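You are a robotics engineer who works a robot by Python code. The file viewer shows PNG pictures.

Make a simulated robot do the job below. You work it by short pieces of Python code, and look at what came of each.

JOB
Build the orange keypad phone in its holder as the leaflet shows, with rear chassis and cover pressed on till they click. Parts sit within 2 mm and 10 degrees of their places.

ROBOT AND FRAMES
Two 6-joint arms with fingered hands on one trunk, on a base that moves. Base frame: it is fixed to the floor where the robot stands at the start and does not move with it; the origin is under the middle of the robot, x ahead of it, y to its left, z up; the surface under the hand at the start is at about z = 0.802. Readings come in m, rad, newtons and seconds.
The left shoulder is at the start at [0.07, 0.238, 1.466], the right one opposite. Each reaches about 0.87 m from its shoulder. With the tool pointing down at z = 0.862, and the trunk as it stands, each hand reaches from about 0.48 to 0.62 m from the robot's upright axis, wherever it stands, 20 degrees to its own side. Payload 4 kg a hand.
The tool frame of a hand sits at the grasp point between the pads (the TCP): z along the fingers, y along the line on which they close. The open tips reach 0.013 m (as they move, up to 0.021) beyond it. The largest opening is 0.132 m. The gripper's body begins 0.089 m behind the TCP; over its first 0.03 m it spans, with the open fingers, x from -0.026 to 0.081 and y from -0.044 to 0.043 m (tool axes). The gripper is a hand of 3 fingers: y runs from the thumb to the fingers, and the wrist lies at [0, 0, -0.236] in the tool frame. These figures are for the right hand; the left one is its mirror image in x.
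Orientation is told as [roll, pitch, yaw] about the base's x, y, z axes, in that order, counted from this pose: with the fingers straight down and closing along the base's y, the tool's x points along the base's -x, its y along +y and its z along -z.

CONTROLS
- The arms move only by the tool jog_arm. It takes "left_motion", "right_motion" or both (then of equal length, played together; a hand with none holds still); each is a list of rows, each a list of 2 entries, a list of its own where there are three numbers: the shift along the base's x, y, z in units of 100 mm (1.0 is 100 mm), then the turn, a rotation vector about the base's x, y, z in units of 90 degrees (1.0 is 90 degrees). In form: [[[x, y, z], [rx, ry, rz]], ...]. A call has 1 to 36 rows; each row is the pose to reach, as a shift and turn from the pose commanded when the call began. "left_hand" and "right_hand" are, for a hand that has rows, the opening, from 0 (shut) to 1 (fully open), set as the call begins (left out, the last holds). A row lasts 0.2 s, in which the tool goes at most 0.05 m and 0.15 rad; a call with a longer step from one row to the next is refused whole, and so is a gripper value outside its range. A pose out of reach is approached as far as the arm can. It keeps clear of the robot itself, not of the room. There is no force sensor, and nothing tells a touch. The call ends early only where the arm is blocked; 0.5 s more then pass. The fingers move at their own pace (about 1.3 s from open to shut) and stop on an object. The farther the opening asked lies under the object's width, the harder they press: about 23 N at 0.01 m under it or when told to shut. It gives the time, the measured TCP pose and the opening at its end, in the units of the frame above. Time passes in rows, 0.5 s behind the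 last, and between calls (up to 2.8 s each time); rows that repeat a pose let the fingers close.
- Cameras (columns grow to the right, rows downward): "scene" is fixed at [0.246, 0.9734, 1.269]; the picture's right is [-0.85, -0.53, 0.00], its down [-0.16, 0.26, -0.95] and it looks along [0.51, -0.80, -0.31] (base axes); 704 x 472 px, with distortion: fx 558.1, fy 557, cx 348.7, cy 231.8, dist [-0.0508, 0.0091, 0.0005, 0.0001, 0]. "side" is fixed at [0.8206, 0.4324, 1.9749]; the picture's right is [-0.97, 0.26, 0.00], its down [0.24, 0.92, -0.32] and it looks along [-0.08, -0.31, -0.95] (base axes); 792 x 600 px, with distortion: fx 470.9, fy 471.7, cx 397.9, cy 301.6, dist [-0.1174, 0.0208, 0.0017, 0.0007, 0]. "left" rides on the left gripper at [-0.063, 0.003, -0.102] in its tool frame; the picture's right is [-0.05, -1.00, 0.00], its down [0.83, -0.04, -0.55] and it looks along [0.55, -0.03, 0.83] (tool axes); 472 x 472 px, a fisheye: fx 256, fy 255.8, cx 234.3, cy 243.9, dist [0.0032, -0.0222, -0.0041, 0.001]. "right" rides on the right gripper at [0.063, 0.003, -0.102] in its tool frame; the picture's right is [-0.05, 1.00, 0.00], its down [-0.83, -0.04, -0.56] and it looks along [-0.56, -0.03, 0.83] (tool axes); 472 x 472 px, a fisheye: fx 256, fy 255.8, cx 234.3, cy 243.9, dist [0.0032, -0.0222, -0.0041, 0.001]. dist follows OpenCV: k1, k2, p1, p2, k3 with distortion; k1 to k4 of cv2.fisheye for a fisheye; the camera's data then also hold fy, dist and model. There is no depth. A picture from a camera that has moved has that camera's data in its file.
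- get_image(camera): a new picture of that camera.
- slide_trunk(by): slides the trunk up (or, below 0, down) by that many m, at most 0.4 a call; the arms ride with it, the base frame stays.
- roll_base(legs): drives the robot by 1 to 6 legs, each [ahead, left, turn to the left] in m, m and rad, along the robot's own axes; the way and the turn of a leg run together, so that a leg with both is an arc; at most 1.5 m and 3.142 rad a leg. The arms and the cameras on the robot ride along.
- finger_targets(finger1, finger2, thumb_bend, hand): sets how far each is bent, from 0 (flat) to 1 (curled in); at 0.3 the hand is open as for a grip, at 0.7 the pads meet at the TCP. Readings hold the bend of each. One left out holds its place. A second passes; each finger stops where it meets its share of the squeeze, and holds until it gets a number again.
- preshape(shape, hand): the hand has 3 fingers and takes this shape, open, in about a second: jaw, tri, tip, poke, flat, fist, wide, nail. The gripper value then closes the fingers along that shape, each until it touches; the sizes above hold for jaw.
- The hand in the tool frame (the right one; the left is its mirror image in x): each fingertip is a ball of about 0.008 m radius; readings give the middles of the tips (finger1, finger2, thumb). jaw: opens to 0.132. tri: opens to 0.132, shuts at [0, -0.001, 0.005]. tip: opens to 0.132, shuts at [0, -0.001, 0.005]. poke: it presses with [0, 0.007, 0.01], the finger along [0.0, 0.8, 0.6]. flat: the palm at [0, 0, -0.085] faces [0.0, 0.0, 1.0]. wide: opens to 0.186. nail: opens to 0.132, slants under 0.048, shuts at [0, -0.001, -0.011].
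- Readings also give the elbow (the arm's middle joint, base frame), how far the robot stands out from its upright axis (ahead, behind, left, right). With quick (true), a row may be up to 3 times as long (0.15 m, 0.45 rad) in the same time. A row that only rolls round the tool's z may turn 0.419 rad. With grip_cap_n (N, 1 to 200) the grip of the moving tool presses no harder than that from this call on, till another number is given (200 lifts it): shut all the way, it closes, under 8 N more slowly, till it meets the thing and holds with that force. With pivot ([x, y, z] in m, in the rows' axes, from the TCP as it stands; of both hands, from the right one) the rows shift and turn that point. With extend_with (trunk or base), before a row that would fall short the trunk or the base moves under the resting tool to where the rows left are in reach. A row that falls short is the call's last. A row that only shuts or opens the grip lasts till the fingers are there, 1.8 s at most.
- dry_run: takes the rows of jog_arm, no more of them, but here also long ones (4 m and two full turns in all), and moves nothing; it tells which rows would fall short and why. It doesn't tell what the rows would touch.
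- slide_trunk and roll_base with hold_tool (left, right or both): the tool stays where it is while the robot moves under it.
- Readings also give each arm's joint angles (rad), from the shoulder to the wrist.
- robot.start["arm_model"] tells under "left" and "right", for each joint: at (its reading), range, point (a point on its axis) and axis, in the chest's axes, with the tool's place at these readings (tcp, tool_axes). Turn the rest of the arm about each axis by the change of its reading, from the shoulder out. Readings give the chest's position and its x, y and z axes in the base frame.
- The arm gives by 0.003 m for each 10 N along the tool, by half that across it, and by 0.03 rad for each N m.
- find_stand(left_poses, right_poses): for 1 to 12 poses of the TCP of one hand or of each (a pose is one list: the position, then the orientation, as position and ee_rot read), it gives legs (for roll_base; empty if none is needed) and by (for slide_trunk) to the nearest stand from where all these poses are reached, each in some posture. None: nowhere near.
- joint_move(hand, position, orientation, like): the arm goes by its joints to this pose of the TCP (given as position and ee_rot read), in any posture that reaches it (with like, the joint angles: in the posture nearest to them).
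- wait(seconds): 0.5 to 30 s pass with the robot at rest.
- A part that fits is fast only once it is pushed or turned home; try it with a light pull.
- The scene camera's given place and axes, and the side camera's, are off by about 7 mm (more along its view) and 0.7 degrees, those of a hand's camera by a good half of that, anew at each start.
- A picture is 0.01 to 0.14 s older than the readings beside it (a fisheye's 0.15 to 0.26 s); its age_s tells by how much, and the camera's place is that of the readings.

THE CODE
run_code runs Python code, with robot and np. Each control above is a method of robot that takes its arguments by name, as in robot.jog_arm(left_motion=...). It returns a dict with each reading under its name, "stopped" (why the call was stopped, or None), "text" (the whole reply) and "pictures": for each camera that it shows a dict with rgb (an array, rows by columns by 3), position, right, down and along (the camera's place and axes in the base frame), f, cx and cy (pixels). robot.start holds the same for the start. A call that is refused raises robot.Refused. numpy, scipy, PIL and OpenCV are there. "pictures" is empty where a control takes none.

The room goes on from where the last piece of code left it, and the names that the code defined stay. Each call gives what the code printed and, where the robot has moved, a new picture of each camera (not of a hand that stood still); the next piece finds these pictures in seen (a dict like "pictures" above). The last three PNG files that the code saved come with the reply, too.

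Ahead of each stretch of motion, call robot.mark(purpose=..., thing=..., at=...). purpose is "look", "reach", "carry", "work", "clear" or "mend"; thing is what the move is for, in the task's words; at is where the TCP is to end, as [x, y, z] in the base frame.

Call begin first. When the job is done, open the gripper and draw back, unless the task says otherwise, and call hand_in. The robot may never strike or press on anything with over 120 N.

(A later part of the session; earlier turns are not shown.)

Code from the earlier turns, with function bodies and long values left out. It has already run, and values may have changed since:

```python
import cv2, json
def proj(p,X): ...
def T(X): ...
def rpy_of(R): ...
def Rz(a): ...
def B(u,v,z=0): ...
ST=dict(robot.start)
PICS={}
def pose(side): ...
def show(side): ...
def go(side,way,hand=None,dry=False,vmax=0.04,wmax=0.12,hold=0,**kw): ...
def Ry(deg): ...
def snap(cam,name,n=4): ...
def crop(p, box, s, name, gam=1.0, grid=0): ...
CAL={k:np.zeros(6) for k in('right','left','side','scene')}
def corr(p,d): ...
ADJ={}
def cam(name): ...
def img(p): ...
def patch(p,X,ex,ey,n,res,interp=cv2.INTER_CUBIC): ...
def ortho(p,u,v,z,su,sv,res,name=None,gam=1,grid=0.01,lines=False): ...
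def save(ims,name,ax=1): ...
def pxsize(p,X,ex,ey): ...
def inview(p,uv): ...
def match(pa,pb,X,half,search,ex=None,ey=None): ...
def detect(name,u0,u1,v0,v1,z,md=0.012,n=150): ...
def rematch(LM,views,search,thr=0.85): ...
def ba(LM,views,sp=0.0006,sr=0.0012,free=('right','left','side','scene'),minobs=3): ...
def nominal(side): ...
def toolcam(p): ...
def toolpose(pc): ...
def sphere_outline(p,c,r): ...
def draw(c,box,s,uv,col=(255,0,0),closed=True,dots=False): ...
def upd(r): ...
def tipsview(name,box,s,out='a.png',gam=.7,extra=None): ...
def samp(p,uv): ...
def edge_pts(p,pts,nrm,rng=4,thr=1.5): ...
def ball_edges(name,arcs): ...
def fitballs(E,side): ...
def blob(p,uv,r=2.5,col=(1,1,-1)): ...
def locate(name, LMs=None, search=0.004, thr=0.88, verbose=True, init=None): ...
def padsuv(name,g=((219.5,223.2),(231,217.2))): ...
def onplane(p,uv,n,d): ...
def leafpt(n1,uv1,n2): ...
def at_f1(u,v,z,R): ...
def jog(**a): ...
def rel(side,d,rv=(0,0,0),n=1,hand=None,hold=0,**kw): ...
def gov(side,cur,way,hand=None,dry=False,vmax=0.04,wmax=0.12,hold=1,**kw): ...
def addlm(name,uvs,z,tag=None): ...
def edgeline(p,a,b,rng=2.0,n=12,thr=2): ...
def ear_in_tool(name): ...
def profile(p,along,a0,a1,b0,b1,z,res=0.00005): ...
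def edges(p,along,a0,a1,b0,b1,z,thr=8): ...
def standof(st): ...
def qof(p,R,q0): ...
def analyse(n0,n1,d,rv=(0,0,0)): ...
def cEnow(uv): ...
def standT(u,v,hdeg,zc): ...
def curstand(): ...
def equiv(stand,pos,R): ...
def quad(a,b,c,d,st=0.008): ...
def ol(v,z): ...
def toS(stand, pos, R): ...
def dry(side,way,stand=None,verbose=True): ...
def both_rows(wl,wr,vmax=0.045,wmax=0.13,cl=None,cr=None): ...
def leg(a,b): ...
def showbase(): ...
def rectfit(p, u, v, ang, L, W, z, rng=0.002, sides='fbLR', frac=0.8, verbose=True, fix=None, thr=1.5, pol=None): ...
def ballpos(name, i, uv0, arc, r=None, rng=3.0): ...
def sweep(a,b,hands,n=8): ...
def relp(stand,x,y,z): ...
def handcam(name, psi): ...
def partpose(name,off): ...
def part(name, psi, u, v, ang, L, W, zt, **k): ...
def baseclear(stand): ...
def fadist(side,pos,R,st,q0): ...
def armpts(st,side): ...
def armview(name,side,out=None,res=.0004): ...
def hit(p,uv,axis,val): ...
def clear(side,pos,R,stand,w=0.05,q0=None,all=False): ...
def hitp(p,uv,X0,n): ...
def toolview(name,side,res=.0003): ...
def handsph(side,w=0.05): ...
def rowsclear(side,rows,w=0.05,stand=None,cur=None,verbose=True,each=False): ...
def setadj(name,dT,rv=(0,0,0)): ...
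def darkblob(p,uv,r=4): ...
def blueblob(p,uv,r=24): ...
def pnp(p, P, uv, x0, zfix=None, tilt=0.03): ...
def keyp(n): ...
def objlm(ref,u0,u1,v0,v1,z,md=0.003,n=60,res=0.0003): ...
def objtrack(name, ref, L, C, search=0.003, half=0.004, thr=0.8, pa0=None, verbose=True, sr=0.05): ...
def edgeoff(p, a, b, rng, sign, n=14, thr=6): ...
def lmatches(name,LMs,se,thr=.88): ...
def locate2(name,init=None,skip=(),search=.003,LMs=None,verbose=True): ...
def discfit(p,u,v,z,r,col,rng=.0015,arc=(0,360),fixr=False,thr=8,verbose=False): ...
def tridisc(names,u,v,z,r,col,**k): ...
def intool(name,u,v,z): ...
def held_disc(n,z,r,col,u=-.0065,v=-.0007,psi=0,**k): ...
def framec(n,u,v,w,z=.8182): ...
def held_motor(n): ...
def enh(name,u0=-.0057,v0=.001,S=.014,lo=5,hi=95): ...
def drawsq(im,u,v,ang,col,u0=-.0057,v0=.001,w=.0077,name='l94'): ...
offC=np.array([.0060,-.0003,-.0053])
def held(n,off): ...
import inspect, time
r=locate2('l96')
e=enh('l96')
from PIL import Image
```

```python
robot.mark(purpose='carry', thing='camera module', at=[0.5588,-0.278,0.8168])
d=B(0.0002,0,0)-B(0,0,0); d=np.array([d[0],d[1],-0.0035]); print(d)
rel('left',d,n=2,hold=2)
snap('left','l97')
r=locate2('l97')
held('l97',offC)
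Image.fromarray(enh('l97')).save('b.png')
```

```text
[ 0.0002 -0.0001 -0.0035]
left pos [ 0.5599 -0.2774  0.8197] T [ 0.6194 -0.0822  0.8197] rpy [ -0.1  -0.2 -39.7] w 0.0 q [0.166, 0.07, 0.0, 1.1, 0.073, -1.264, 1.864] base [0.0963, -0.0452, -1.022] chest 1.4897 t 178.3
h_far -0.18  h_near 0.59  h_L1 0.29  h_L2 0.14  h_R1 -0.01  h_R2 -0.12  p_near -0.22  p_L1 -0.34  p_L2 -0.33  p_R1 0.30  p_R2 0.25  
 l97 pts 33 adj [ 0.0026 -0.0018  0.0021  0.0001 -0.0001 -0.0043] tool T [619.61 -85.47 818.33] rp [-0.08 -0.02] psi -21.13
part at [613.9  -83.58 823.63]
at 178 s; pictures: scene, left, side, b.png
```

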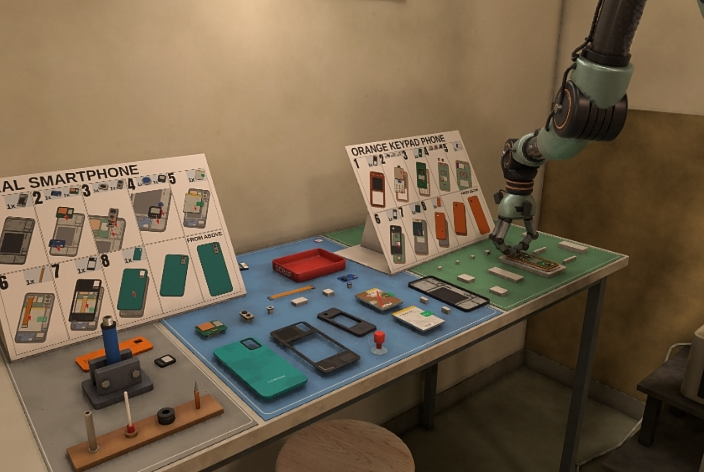

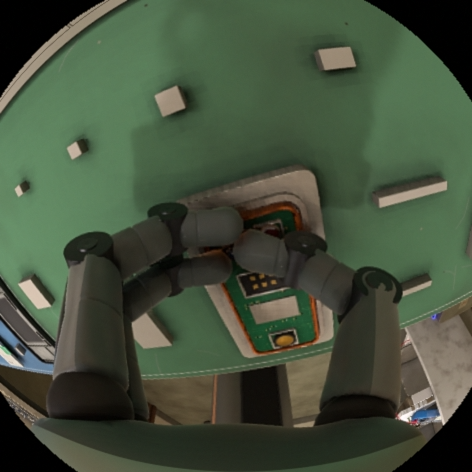

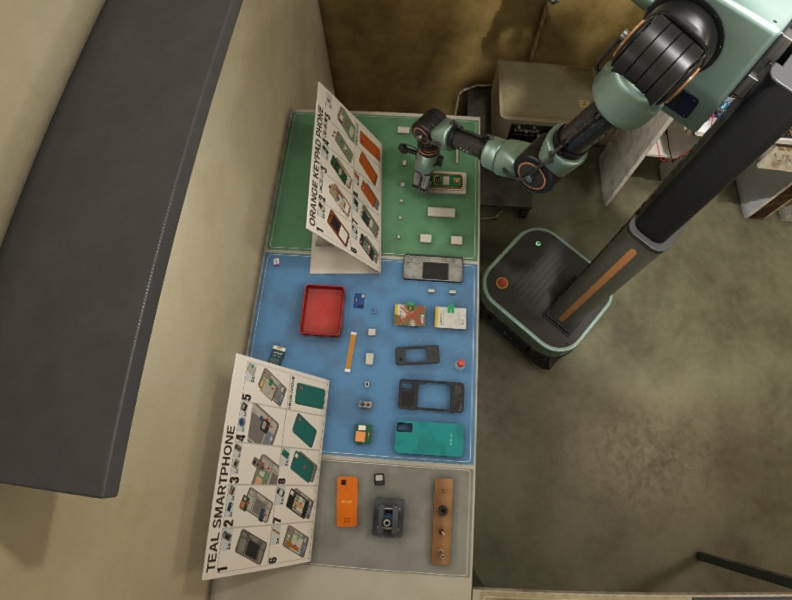

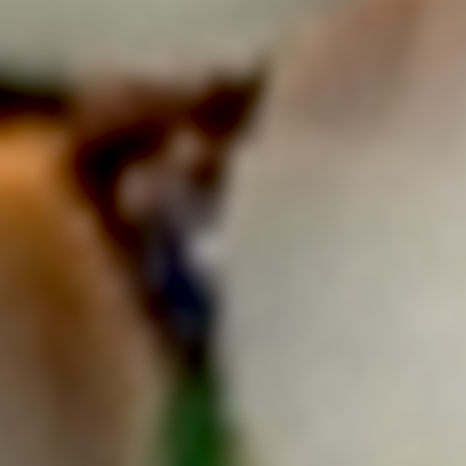

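```python
def dT(du,dv,dz):
    d=B(du,dv,0)-B(0,0,0); return np.array([d[0],d[1],dz])
rel('left',dT(0.0001,-0.0006,-0.001),n=1,hold=2)
snap('left','l98')
r=locate2('l98')
held('l98',offC)
Image.fromarray(enh('l98')).save('b.png')
```

```text
left pos [ 0.5609 -0.278   0.8172] T [ 0.6206 -0.0824  0.8172] rpy [ -0.1  -0.2 -39.7] w 0.0 q [0.169, 0.07, 0.0, 1.091, 0.072, -1.257, 1.864] base [0.0963, -0.0452, -1.022] chest 1.4897 t 179.0
h_far -0.22  h_L1 -0.16  h_L2 0.23  h_R1 0.00  h_R2 -0.01  p_near -0.36  p_L1 -0.28  p_L2 -0.28  p_R1 0.30  p_R2 0.26  
 l98 pts 38 adj [ 0.0019 -0.0009  0.0013  0.0015 -0.0009 -0.0031] tool T [619.44 -85.39 816.44] rp [-0.2   0.08] psi -21.07
part at [613.75 -83.5  821.75]
at 179 s; pictures: scene, side, b.png
```

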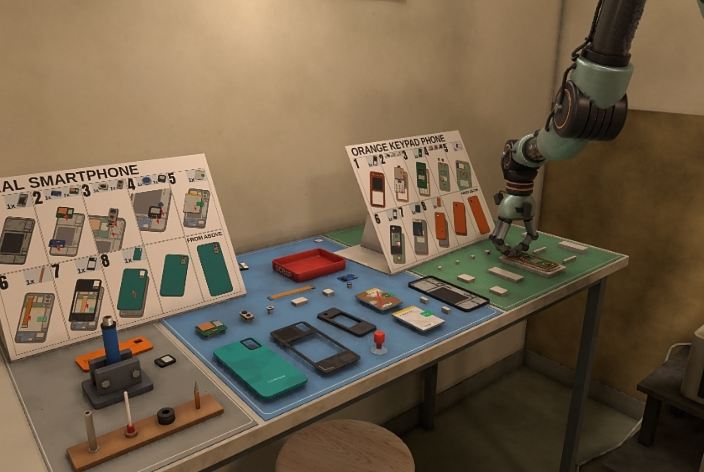

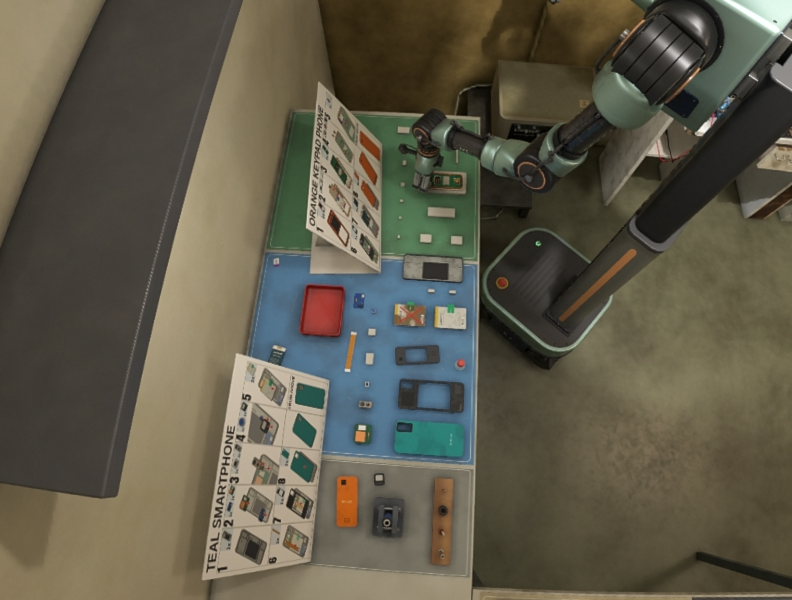

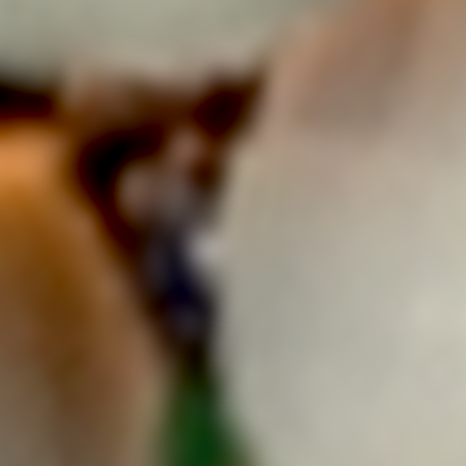

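```python
rel('left',dT(0.0002,-0.0008,0.0),n=1,hold=2)
snap('left','l99')
r=locate2('l99')
held('l99',offC)
Image.fromarray(enh('l99')).save('b.png')
```

```text
left pos [ 0.5593 -0.2798  0.817 ] T [ 0.6196 -0.0846  0.817 ] rpy [ -0.1  -0.2 -39.7] w 0.0 q [0.171, 0.068, 0.0, 1.086, 0.072, -1.257, 1.864] base [0.0963, -0.0452, -1.022] chest 1.4897 t 179.7
h_far -0.25  h_L2 0.21  h_R1 -0.08  h_R2 -0.08  p_near -0.18  p_L1 -0.20  p_L2 -0.24  p_R1 0.33  p_R2 0.19  
 l99 pts 41 adj [ 0.0023 -0.0008  0.0022  0.0014 -0.0019 -0.0048] tool T [620.08 -86.13 816.59] rp [-0.22 -0.04] psi -21.07
part at [614.37 -84.24 821.88]
at 180 s; pictures: scene, side, b.png
```

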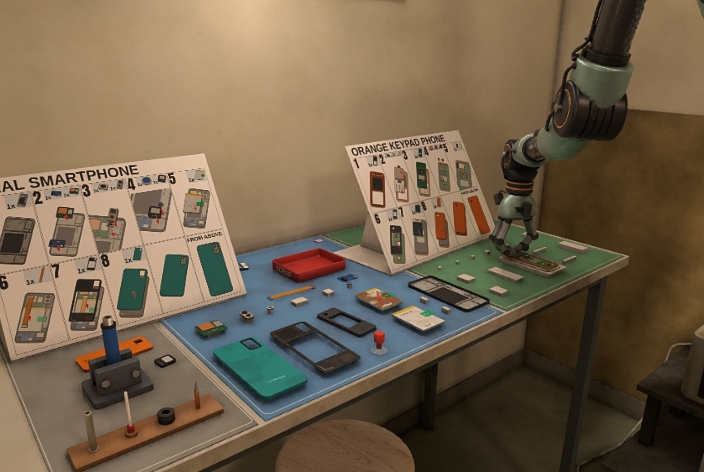

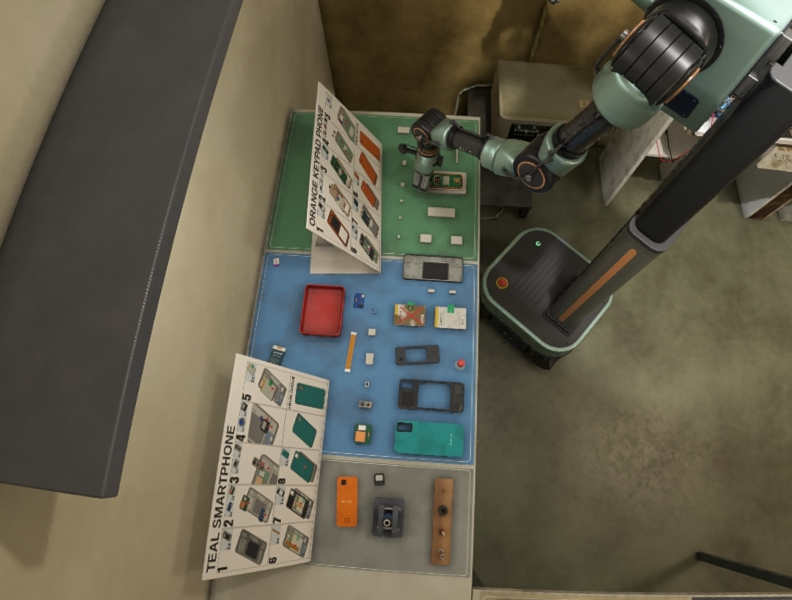

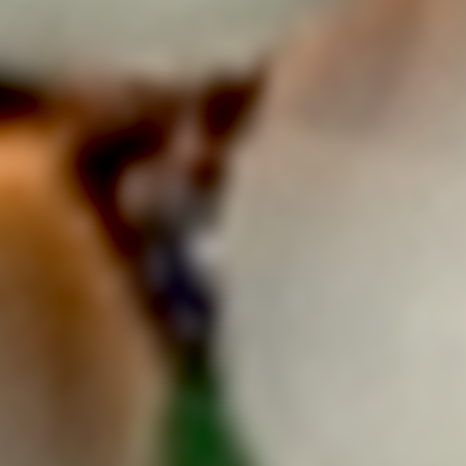

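```python
rel('left',dT(-0.0001,0.0,-0.0012),n=1,hold=2)
snap('left','l100')
r=locate2('l100')
held('l100',offC)
Image.fromarray(np.hstack([enh('l99'),enh('l100')])).save('b.png')
```

```text
left pos [ 0.5588 -0.2792  0.8173] T [ 0.619  -0.0842  0.8173] rpy [ -0.1  -0.2 -39.7] w 0.0 q [0.169, 0.068, 0.0, 1.087, 0.072, -1.255, 1.864] base [0.0964, -0.0452, -1.022] chest 1.4897 t 180.7
h_far -0.22  h_near -0.02  h_R1 -0.02  h_R2 -0.08  p_R1 0.35  p_R2 0.11  
 l100 pts 15 adj [ 0.0032 -0.0038 -0.0002  0.0182  0.0103 -0.0043] tool T [619.9  -85.71 817.92] rp [0.29 0.99] psi -21.31
part at [614.28 -83.87 823.32]
at 181 s; pictures: scene, side, b.png
```

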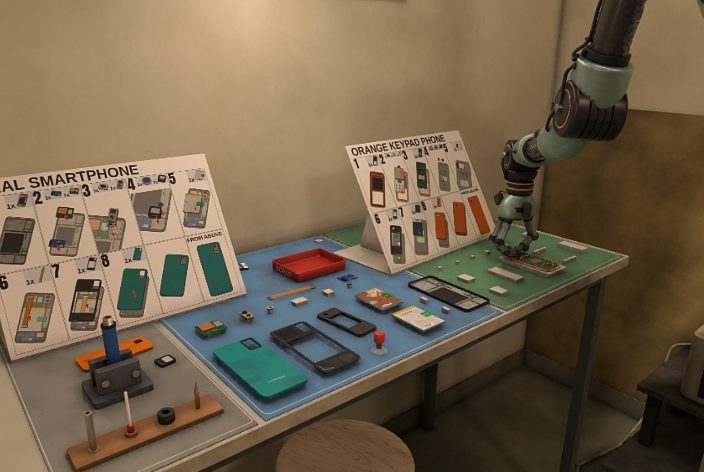

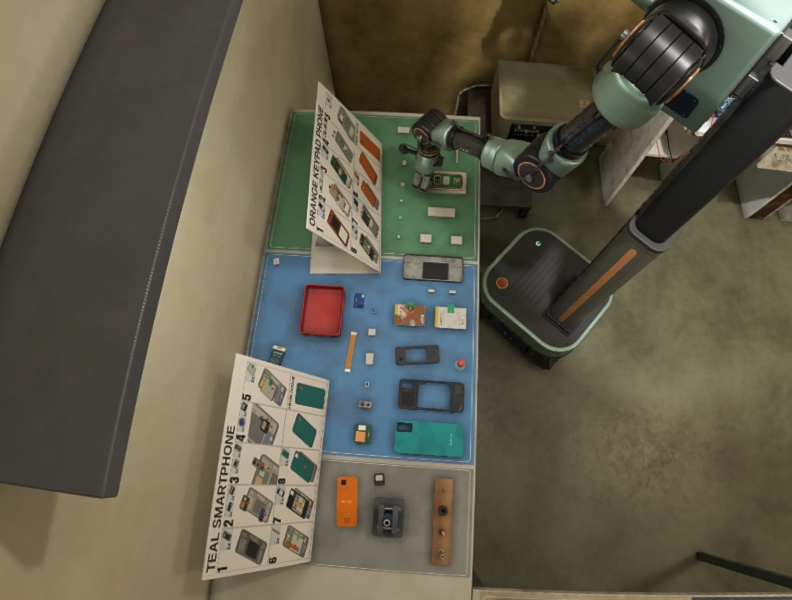

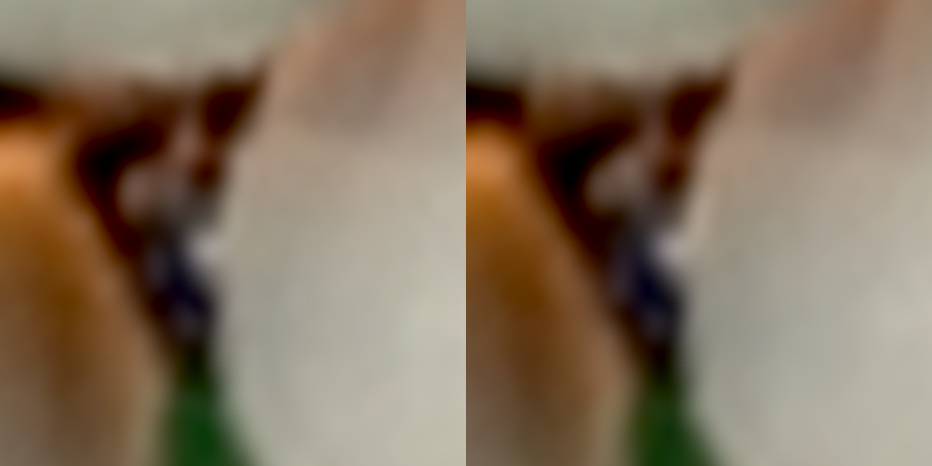

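```python
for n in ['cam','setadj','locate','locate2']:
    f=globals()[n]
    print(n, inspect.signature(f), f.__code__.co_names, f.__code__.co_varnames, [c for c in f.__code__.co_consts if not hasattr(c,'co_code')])
print(PICS['l100'].keys())
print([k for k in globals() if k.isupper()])
```

```text
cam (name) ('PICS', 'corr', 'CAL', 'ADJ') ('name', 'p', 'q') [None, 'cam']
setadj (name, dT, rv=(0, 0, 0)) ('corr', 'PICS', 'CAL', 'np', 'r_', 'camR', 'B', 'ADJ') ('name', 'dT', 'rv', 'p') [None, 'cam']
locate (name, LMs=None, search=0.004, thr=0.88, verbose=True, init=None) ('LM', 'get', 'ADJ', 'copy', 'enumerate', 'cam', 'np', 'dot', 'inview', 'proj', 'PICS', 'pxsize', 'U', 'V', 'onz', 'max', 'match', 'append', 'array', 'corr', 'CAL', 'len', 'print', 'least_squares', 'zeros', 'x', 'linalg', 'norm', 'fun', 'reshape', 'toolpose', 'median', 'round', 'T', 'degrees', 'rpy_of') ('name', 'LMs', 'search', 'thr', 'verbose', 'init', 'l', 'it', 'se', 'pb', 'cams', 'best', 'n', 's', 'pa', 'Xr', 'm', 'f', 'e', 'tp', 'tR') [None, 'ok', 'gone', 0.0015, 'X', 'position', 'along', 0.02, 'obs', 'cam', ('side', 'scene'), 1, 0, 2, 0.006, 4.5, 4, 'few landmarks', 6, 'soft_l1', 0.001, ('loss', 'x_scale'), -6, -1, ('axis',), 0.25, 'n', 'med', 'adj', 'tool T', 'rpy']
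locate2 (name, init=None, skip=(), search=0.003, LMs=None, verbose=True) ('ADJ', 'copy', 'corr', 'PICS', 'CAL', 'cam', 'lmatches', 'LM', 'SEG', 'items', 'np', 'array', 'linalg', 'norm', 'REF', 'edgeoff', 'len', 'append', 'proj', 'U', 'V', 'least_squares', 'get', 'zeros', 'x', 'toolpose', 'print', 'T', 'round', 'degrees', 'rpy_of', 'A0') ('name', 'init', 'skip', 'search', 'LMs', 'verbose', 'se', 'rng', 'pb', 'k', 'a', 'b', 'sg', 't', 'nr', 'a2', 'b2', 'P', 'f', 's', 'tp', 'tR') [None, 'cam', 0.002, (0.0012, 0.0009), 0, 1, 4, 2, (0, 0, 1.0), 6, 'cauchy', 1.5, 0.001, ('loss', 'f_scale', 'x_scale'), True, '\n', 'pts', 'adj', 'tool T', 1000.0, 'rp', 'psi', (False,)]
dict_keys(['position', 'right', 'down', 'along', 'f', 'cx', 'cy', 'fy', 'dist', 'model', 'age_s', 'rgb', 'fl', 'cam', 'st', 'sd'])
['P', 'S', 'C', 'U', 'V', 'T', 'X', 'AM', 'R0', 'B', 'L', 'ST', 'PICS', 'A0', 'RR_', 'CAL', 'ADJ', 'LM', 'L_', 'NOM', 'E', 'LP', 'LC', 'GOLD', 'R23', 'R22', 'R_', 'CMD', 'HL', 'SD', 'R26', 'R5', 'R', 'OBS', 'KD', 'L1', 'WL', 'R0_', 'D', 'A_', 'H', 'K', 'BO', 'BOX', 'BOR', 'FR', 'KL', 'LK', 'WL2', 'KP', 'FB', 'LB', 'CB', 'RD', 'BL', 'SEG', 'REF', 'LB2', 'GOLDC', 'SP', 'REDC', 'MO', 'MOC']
at 181 s; pictures: none, as the robot has not moved
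```

```python
from scipy.optimize import least_squares
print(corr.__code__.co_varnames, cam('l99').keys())
def initfrom(name,prev,dpos=(0,0,0)):
    # adj so that camera pose of name equals that of prev (+dpos, base)
    cp=cam(prev); tgt=np.array(cp['position'])+np.array(dpos)
    def f(a):
        ADJ[name]=np.array(a); c=cam(name)
        return np.r_[np.array(c['position'])-tgt, 0.1*(np.array(c['right'])-cp['right']),0.1*(np.array(c['along'])-cp['along'])]
    s=least_squares(f,np.zeros(6),x_scale=0.001); ADJ[name]=s.x.copy(); return s.x.copy()
def loc3(name,prev,dpos=(0,0,0),**k):
    a=initfrom(name,prev,dpos); return locate2(name,init=a,**k)
r=loc3('l100','l99',(0,0,-0.0005)); held('l100',offC)
r=locate2('l100',init=ADJ['l100']); held('l100',offC)
```

```text
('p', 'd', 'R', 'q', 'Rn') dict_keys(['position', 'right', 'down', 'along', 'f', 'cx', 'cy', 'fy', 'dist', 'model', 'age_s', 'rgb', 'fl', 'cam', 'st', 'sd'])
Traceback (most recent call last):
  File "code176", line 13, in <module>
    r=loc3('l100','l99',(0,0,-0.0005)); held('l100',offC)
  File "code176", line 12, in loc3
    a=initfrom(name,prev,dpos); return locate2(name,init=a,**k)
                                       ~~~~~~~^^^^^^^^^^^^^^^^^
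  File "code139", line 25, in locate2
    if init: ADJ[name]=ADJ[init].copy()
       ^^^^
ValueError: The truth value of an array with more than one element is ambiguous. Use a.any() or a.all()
at 181 s; pictures: none, as the robot has not moved
```

```python
def loc3(name,prev,dpos=(0,0,0),**k):
    initfrom(name,prev,dpos); return locate2(name,**k)
r=loc3('l100','l99',(0,0,-0.0005)); held('l100',offC)
r=locate2('l100'); held('l100',offC)
```

```text
h_far -0.18  h_near 0.10  h_L2 0.01  h_R1 -0.21  h_R2 -0.18  p_near -0.65  p_L1 -0.15  p_L2 -0.36  p_R1 0.15  p_R2 0.07  
 l100 pts 46 adj [ 0.002  -0.0015  0.0016 -0.0055 -0.0008 -0.0052] tool T [619.33 -85.63 816.17] rp [-0.19 -0.4 ] psi -21.01
part at [613.59 -83.73 821.43]
h_far -0.17  h_near 0.11  h_L1 -0.22  h_L2 0.03  h_R1 -0.22  h_R2 -0.17  p_near -0.62  p_L1 -0.15  p_L2 -0.34  p_R1 0.16  p_R2 0.08  
 l100 pts 47 adj [ 0.002  -0.0015  0.0016 -0.0054 -0.0009 -0.0052] tool T [619.33 -85.63 816.17] rp [-0.2 -0.4] psi -21.01
part at [613.59 -83.73 821.43]
at 181 s; pictures: none, as the robot has not moved
```

```python
rel('left',dT(0.0001,-0.0002,-0.001),n=1,hold=2)
snap('left','l101')
r=loc3('l101','l100',(0,0,-0.001)); r=locate2('l101')
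held('l101',offC)
Image.fromarray(np.hstack([enh('l100'),enh('l101')])).save('b.png')
```

```text
left pos [ 0.5585 -0.2791  0.8168] T [ 0.6186 -0.0842  0.8168] rpy [ -0.2  -0.2 -39.7] w 0.0 q [0.169, 0.068, 0.0, 1.086, 0.072, -1.251, 1.864] base [0.0963, -0.0452, -1.022] chest 1.4886 t 181.5
h_far -0.13  h_near -0.06  h_L1 0.56  h_L2 0.06  h_R1 -0.26  h_R2 -0.28  p_L1 -0.18  p_L2 -0.36  p_R1 0.09  p_R2 0.02  
 l101 pts 47 adj [ 0.0019 -0.0015  0.0018 -0.0052 -0.0008 -0.005 ] tool T [619.13 -85.62 815.63] rp [-0.2  -0.41] psi -21.01
h_far -0.13  h_near -0.06  h_L1 0.57  h_L2 0.06  h_R1 -0.26  h_R2 -0.28  p_L1 -0.16  p_L2 -0.36  p_R1 0.10  p_R2 0.04  
 l101 pts 46 adj [ 0.0019 -0.0015  0.0018 -0.0051 -0.0006 -0.0049] tool T [619.13 -85.62 815.63] rp [-0.19 -0.4 ] psi -21.01
part at [613.39 -83.72 820.89]
at 182 s; pictures: scene, side, b.png
```

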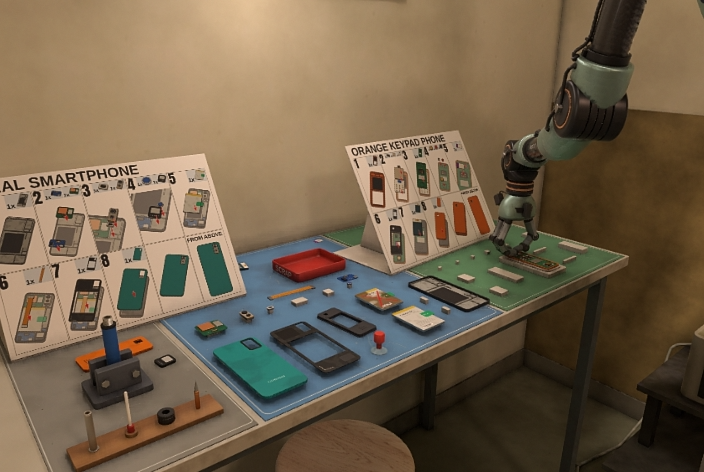

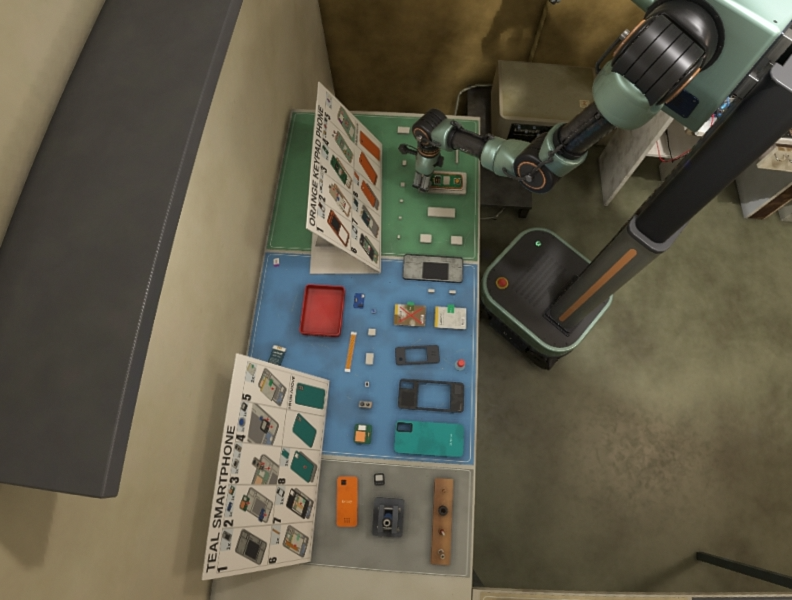

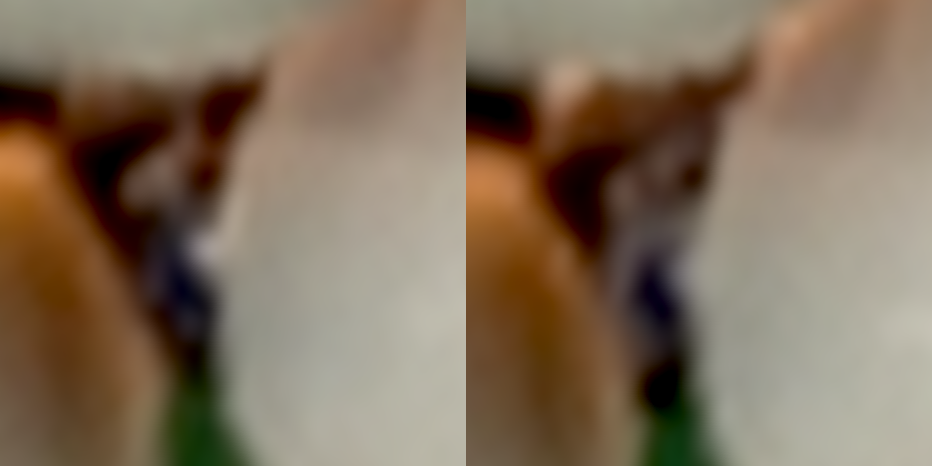

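```python
snap('left','l101b',12); initfrom('l101b','l101')
def big(name,box,s,gam=0.6):
    im=PICS[name]['fl'] if 'fl' in PICS[name] else PICS[name]['rgb']
    im=np.array(im,float)[box[1]:box[3],box[0]:box[2]]
    im=cv2.resize(im,None,fx=s,fy=s,interpolation=cv2.INTER_LANCZOS4)
    lo,hi=np.percentile(im,0.5),np.percentile(im,99.5)
    return (255*np.clip((im-lo)/(hi-lo),0,1)**gam).astype(np.uint8)
bx=(205,215,265,275)
Image.fromarray(np.hstack([big('l97',bx,8),big('l100',bx,8),big('l101b',bx,8)])).save('a.png')
print(ST['left'] if 'left' in ST else ST.keys())
```

```text
dict_keys(['stopped', 'text', 'time', 'left_position', 'left_ee_rot', 'left_width', 'left_shape', 'left_bend', 'left_fingertips', 'left_joint angles', 'left_elbow', 'right_position', 'right_ee_rot', 'right_width', 'right_shape', 'right_bend', 'right_fingertips', 'right_joint angles', 'right_elbow', 'trunk travel left (down, up)', 'robot x, y, heading', 'stands out', 'chest position', 'chest axes', 'pictures', 'arm_model', 'taken', "right joints allow a turn about the tool's z of", "left joints allow a turn about the tool's z of"])
at 182 s; pictures: a.png
```

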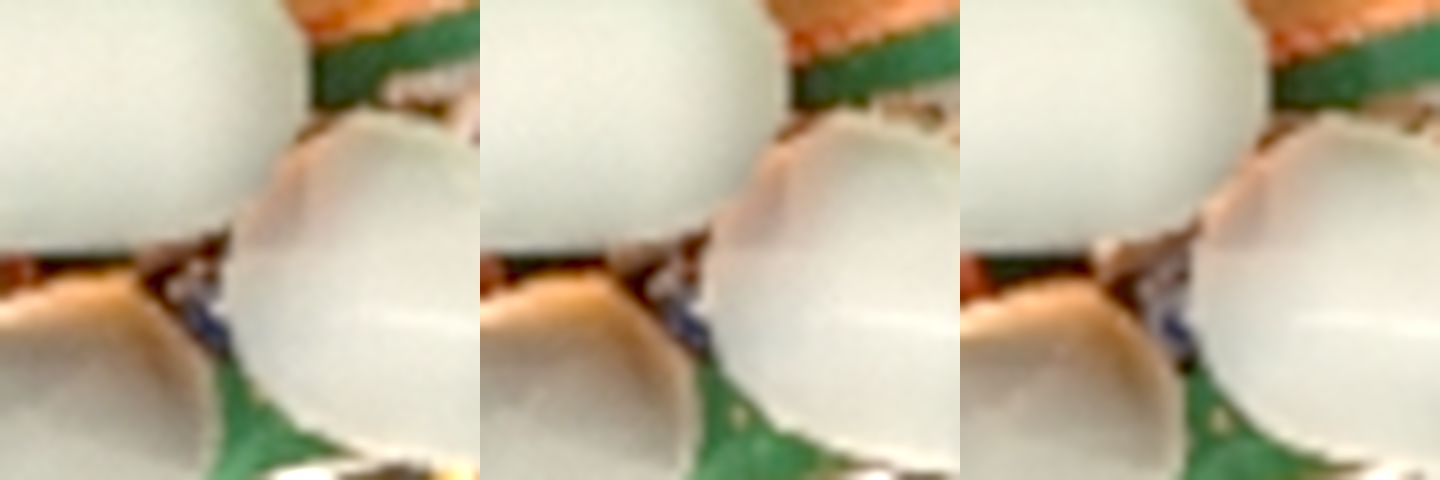

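```python
rel('left',dT(0.0005,-0.0005,0.0),n=1,hold=2)
snap('left','l102',8)
r=loc3('l102','l101'); r=locate2('l102')
held('l102',offC)
Image.fromarray(np.hstack([big('l100',bx,8),big('l101b',bx,8),big('l102',bx,8)])).save('a.png')
```

```text
left pos [ 0.5592 -0.2789  0.8158] T [ 0.6192 -0.0838  0.8158] rpy [ -0.2  -0.2 -39.7] w 0.0 q [0.175, 0.068, 0.0, 1.077, 0.073, -1.25, 1.864] base [0.0963, -0.0452, -1.022] chest 1.4886 t 182.2
h_far -0.16  h_near -0.03  h_L2 0.08  h_R1 -0.30  h_R2 -0.38  p_L1 -0.06  p_L2 -0.27  p_R1 0.05  p_R2 0.01  
 l102 pts 47 adj [ 0.0013 -0.0006  0.0008 -0.0092 -0.0008 -0.0029] tool T [619.78 -85.72 815.51] rp [-0.25 -0.43] psi -20.99
h_far -0.16  h_near -0.03  h_L2 0.08  h_R1 -0.31  h_R2 -0.37  p_L1 -0.06  p_L2 -0.28  p_R1 0.05  p_R2 0.02  
 l102 pts 47 adj [ 0.0013 -0.0006  0.0008 -0.0092 -0.0008 -0.0029] tool T [619.79 -85.72 815.51] rp [-0.25 -0.43] psi -20.99
part at [614.05 -83.82 820.76]
at 182 s; pictures: scene, side, a.png
```

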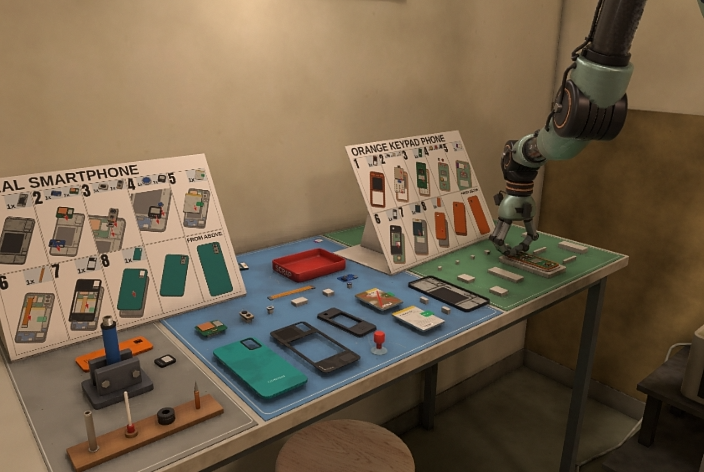

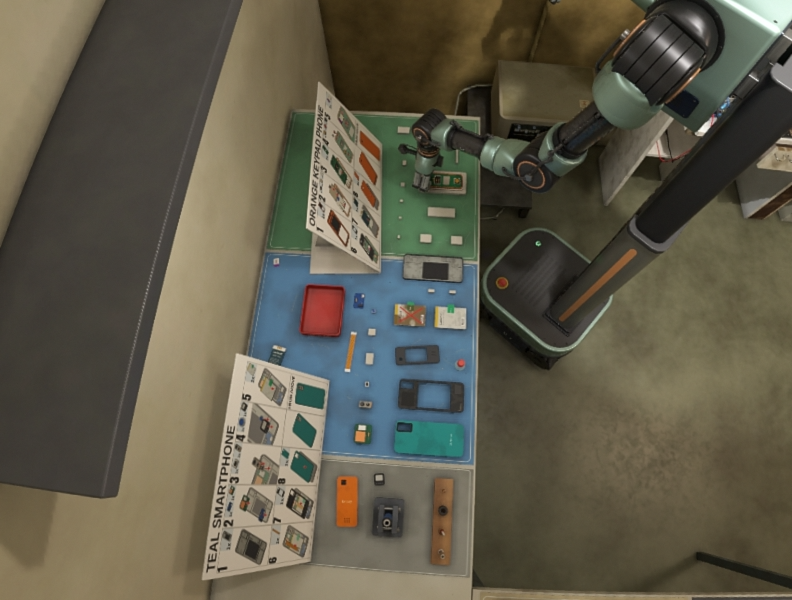

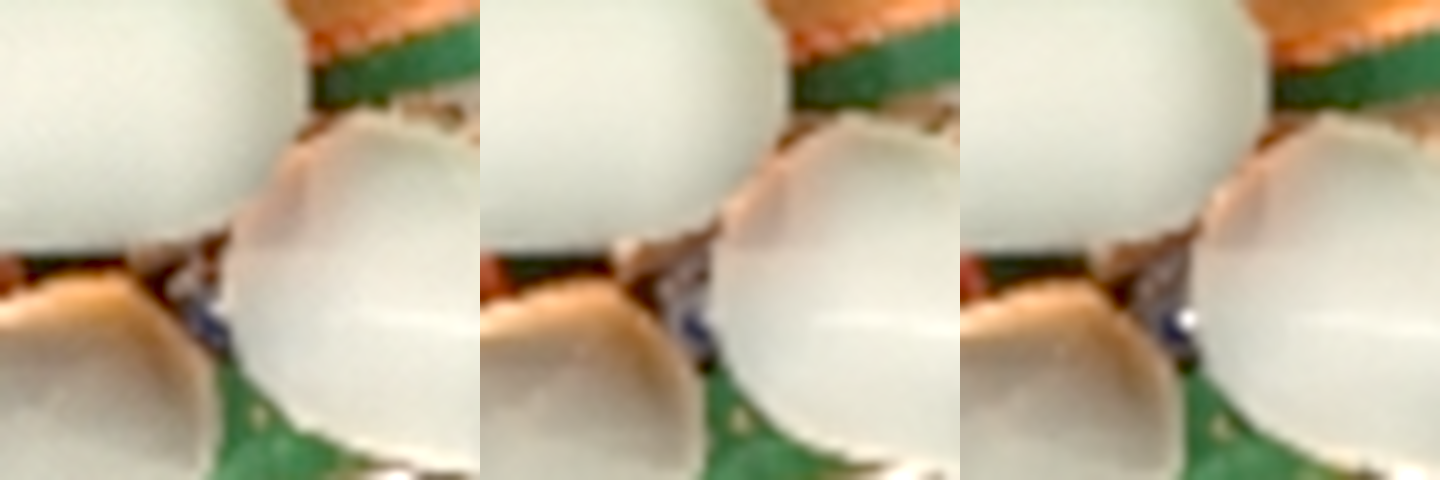

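```python
robot.mark(purpose='clear', thing='camera module', at=[0.5592,-0.2789,0.8158])
rel('left',(0,0,0),n=1,hand=0.085,hold=3)
snap('left','l103',8)
r=loc3('l103','l102'); r=locate2('l103')
bx2=(195,205,285,295)
o=ortho(cam('l103'),0.6141,-0.0843,0.8205,0.03,0.03,0.00005,gam=0.6,grid=0.005)
print(type(o), getattr(o,'shape',None))
Image.fromarray(big('l103',bx2,8)).save('a.png')
```

```text
left pos [ 0.5599 -0.2797  0.8157] T [ 0.6202 -0.0843  0.8157] rpy [ -0.2  -0.2 -39.7] w 0.0115 q [0.176, 0.068, 0.0, 1.077, 0.073, -1.25, 1.864] base [0.0964, -0.0452, -1.022] chest 1.4886 t 184.0
h_far -0.16  h_near -0.05  h_L1 0.45  h_L2 0.12  h_R1 -0.29  h_R2 -0.37  p_L1 -0.06  p_L2 -0.40  p_R1 -0.12  p_R2 0.00  
 l103 pts 48 adj [ 0.0013 -0.0009  0.0021 -0.008  -0.0021 -0.0037] tool T [620.46 -86.52 815.75] rp [-0.29 -0.51] psi -20.98
h_far -0.16  h_near -0.05  h_L1 0.44  h_L2 0.12  h_R1 -0.29  h_R2 -0.37  p_L1 -0.06  p_L2 -0.40  p_R1 -0.12  p_R2 0.01  
 l103 pts 48 adj [ 0.0013 -0.0009  0.0021 -0.008  -0.0021 -0.0037] tool T [620.45 -86.52 815.75] rp [-0.29 -0.51] psi -20.98
<class 'numpy.ndarray'> (600, 600, 3)
at 184 s; pictures: scene, left, side, a.png
```

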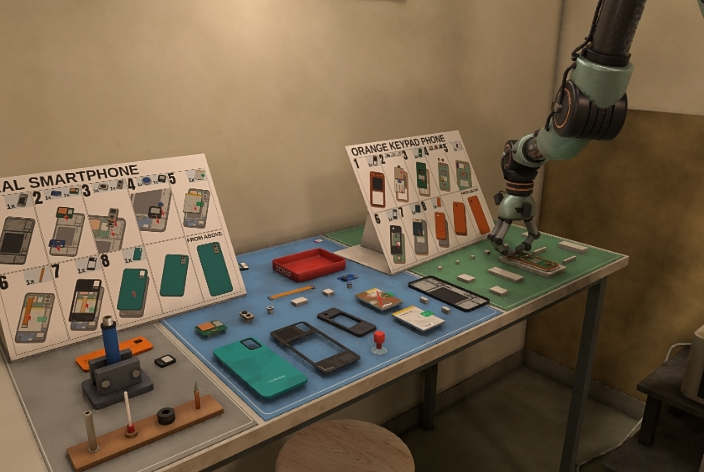

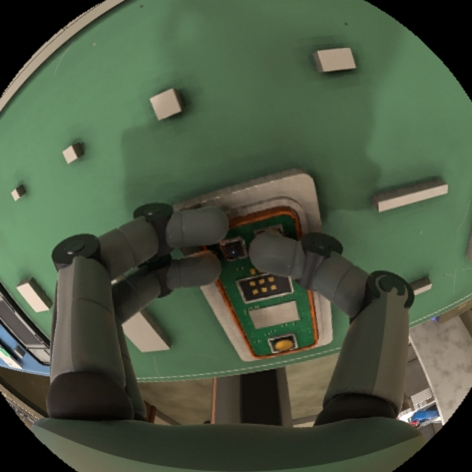

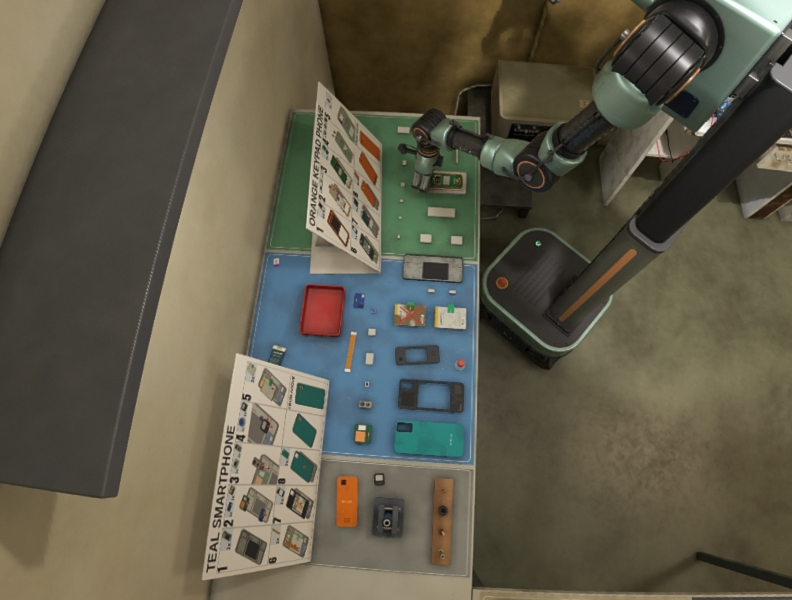

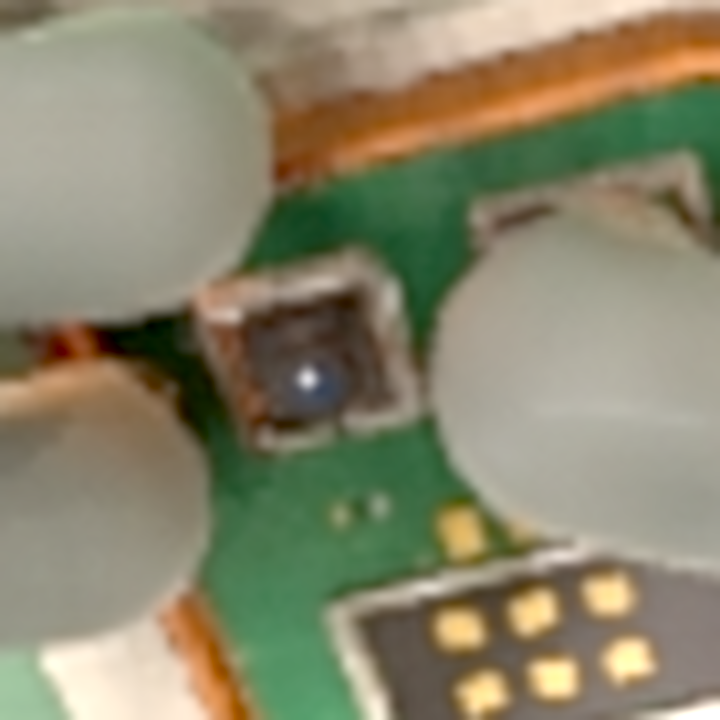

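```python
o1=ortho(cam('l103'),0.6141,-0.0843,0.8182,0.024,0.024,0.00005,gam=0.55,grid=0.005)
o2=ortho(cam('l103'),0.6141,-0.0843,0.8197,0.024,0.024,0.00005,gam=0.55,grid=0.005)
Image.fromarray(np.hstack([o1,o2])).save('a.png')
for n in ['l85','l86','l87','l88','l89','l90','l91','l92','l93','l94']:
    if n in PICS:
        tp,tR=toolpose(cam(n)); print(n,(T(tp)*1000).round(1), n in ADJ)
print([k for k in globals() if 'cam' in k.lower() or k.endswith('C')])
```

```text
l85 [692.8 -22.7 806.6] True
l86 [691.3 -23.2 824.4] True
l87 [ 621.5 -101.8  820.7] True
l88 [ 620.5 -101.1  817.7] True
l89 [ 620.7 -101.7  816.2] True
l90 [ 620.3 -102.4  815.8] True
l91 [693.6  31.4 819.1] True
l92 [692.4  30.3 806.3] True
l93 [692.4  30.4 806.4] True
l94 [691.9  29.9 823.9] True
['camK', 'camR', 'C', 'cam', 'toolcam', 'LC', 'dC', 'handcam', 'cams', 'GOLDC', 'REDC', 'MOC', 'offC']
at 184 s; pictures: a.png
```

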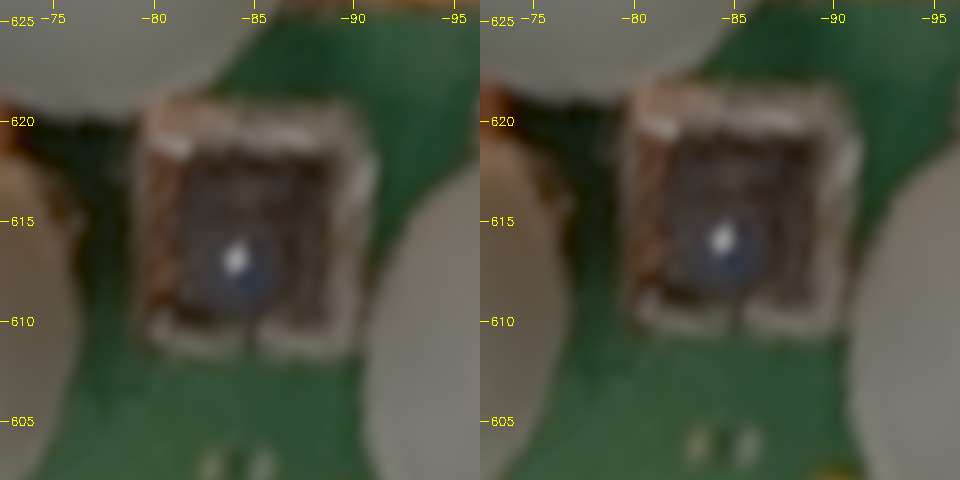

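```python
ims=[]
for n in ['l74','l79','l81','l103']:
    tp,tR=toolpose(cam(n)); print(n,(T(tp)*1000).round(1), n in ADJ)
    ims.append(ortho(cam(n),0.586,-0.093,0.8172,0.03,0.04,0.00007,gam=0.7,grid=0.005))
Image.fromarray(np.vstack([np.hstack(ims[:2]),np.hstack(ims[2:])])).save('a.png')
o=ortho(cam('l38'),1.018,0.186,0.801,0.08,0.08,0.0001,gam=0.8,grid=0.01)
Image.fromarray(o).save('b.png')
```

```text
l74 [572.7 -92.8 832.6] True
l79 [535.6 -91.6 819.8] True
l81 [536.7 -91.4 815.8] True
l103 [620.5 -86.5 815.8] True
at 184 s; pictures: a.png, b.png
```

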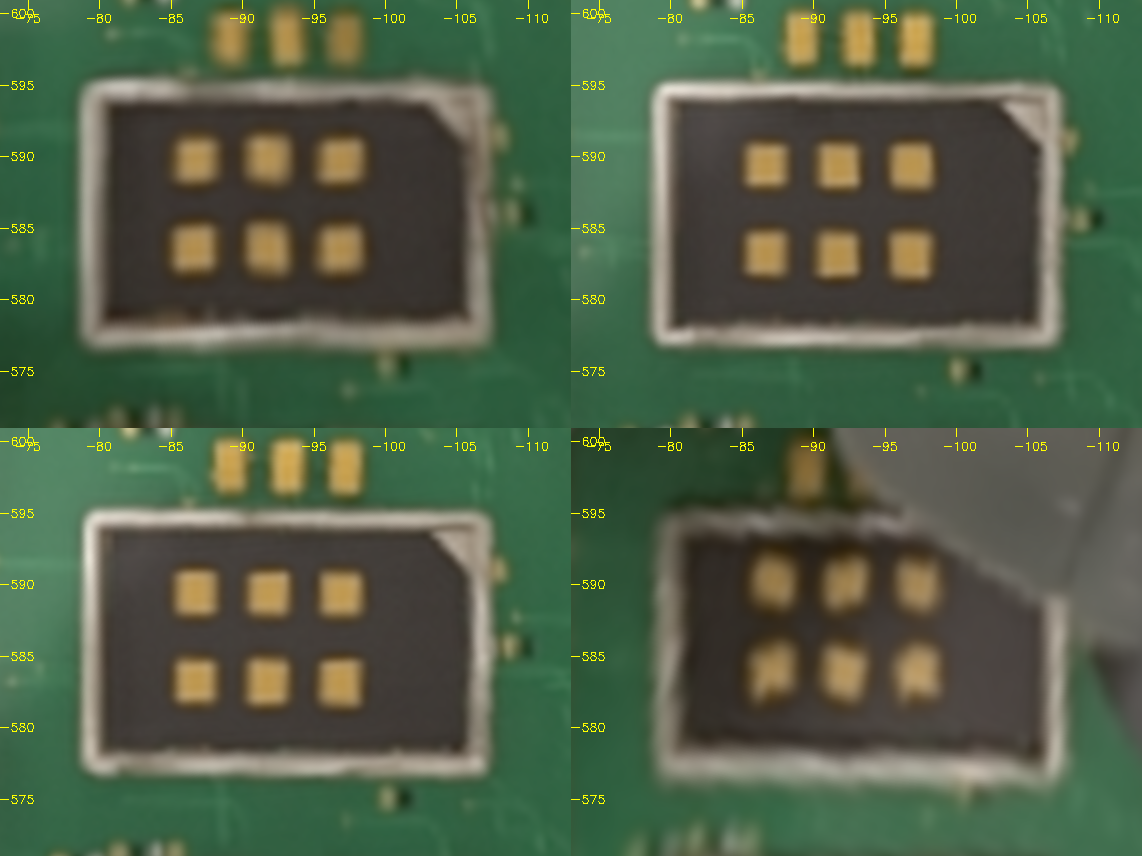

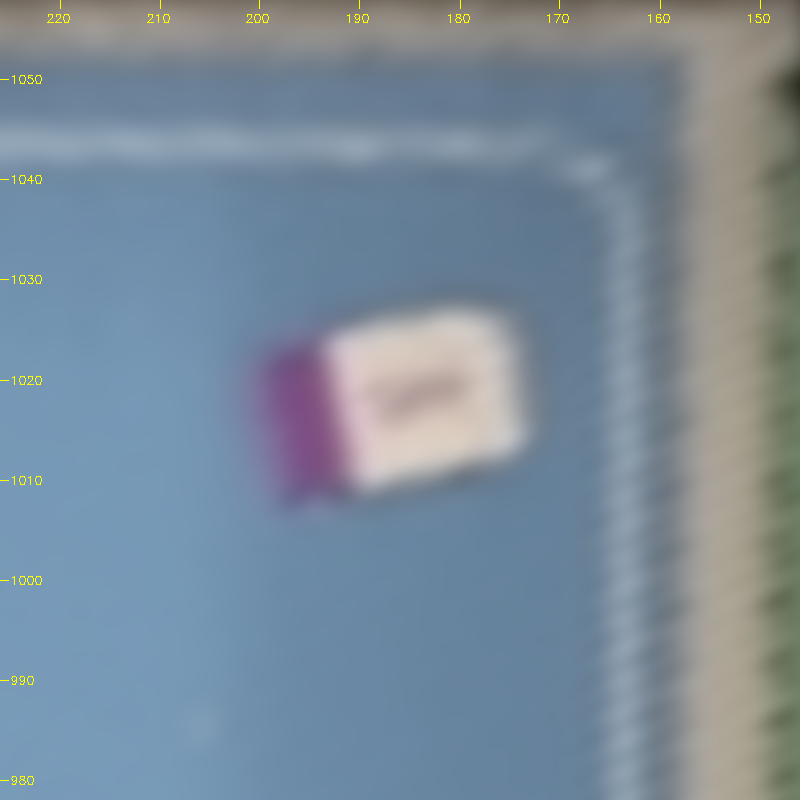

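```python
snap('scene','sc_s',12); snap('side','sd_s',12)
print([k for k in PICS if not k.startswith('l')])
print({k:np.round(v,4) for k,v in CAL.items()})
ims=[big('sc_s',(299,226,339,256),12,0.9), big('sd_s',(256,246,296,276),12,0.9)]
c=cam('l38'); uv=proj(c,B(1.018,0.187,0.801)); print(uv, T(c['position']))
uv=np.ravel(uv); x,y=int(uv[0]),int(uv[1])
ims.append(big('l38',(x-20,y-15,x+20,y+15),12,0.9))
Image.fromarray(np.hstack(ims)).save('a.png')
ims=[]
for z in (0.801,0.808):
    ims.append(np.hstack([ortho(cam(n),1.018,0.186,z,0.07,0.07,0.00016,gam=0.8,grid=0.01) for n in ('l38','sd_s','sc_s')]))
Image.fromarray(np.vstack(ims)).save('b.png')
```

```text
['start_scene', 'start_right', 'start_left', 'start_side', 'r1', 'r2', 'c2', 's2', 'r3', 'c3', 's3', 'r3b', 'c3b', 's3b', 'r3c', 'c3c', 's3c', 'r4', 'r5', 'r6', 'r7', 'r8', 'r9', 'r10', 'r11', 'r12', 'r13', 'r14', 'r15', 'r16', 'r17', 'r18', 'r19', 'r20', 'r21', 'r22', 'r23', 's23', 'c23', 'r24', 'c24', 'r25', 'c25', 'r26', 'r27', 'r28', 'r29', 'r30', 'r31', 'r32', 'r33', 'r34', 'r35', 'r36', 's36', 'c36', 'r37', 's37', 'c37', 's38', 'c38', 'r38', 'r52', 'c52', 's52', 's54', 'c54', 's55', 'c55', 's56', 'c56', 's57', 'c57', 'sc_s', 'sd_s']
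{'right': array([ 0.0035,  0.0003, -0.0041, -0.0058, -0.0021, -0.003 ]), 'left': array([ 0.0012, -0.    , -0.0009, -0.0055,  0.0027,  0.0044]), 'side': array([ 0.0002,  0.0063, -0.0062, -0.0043,  0.0083, -0.0039]), 'scene': array([ 0.0098,  0.0013,  0.005 ,  0.0033, -0.0093,  0.005 ])}
[64.1878 48.7945] [0.7964 0.3634 1.1531]
at 184 s; pictures: a.png, b.png
```

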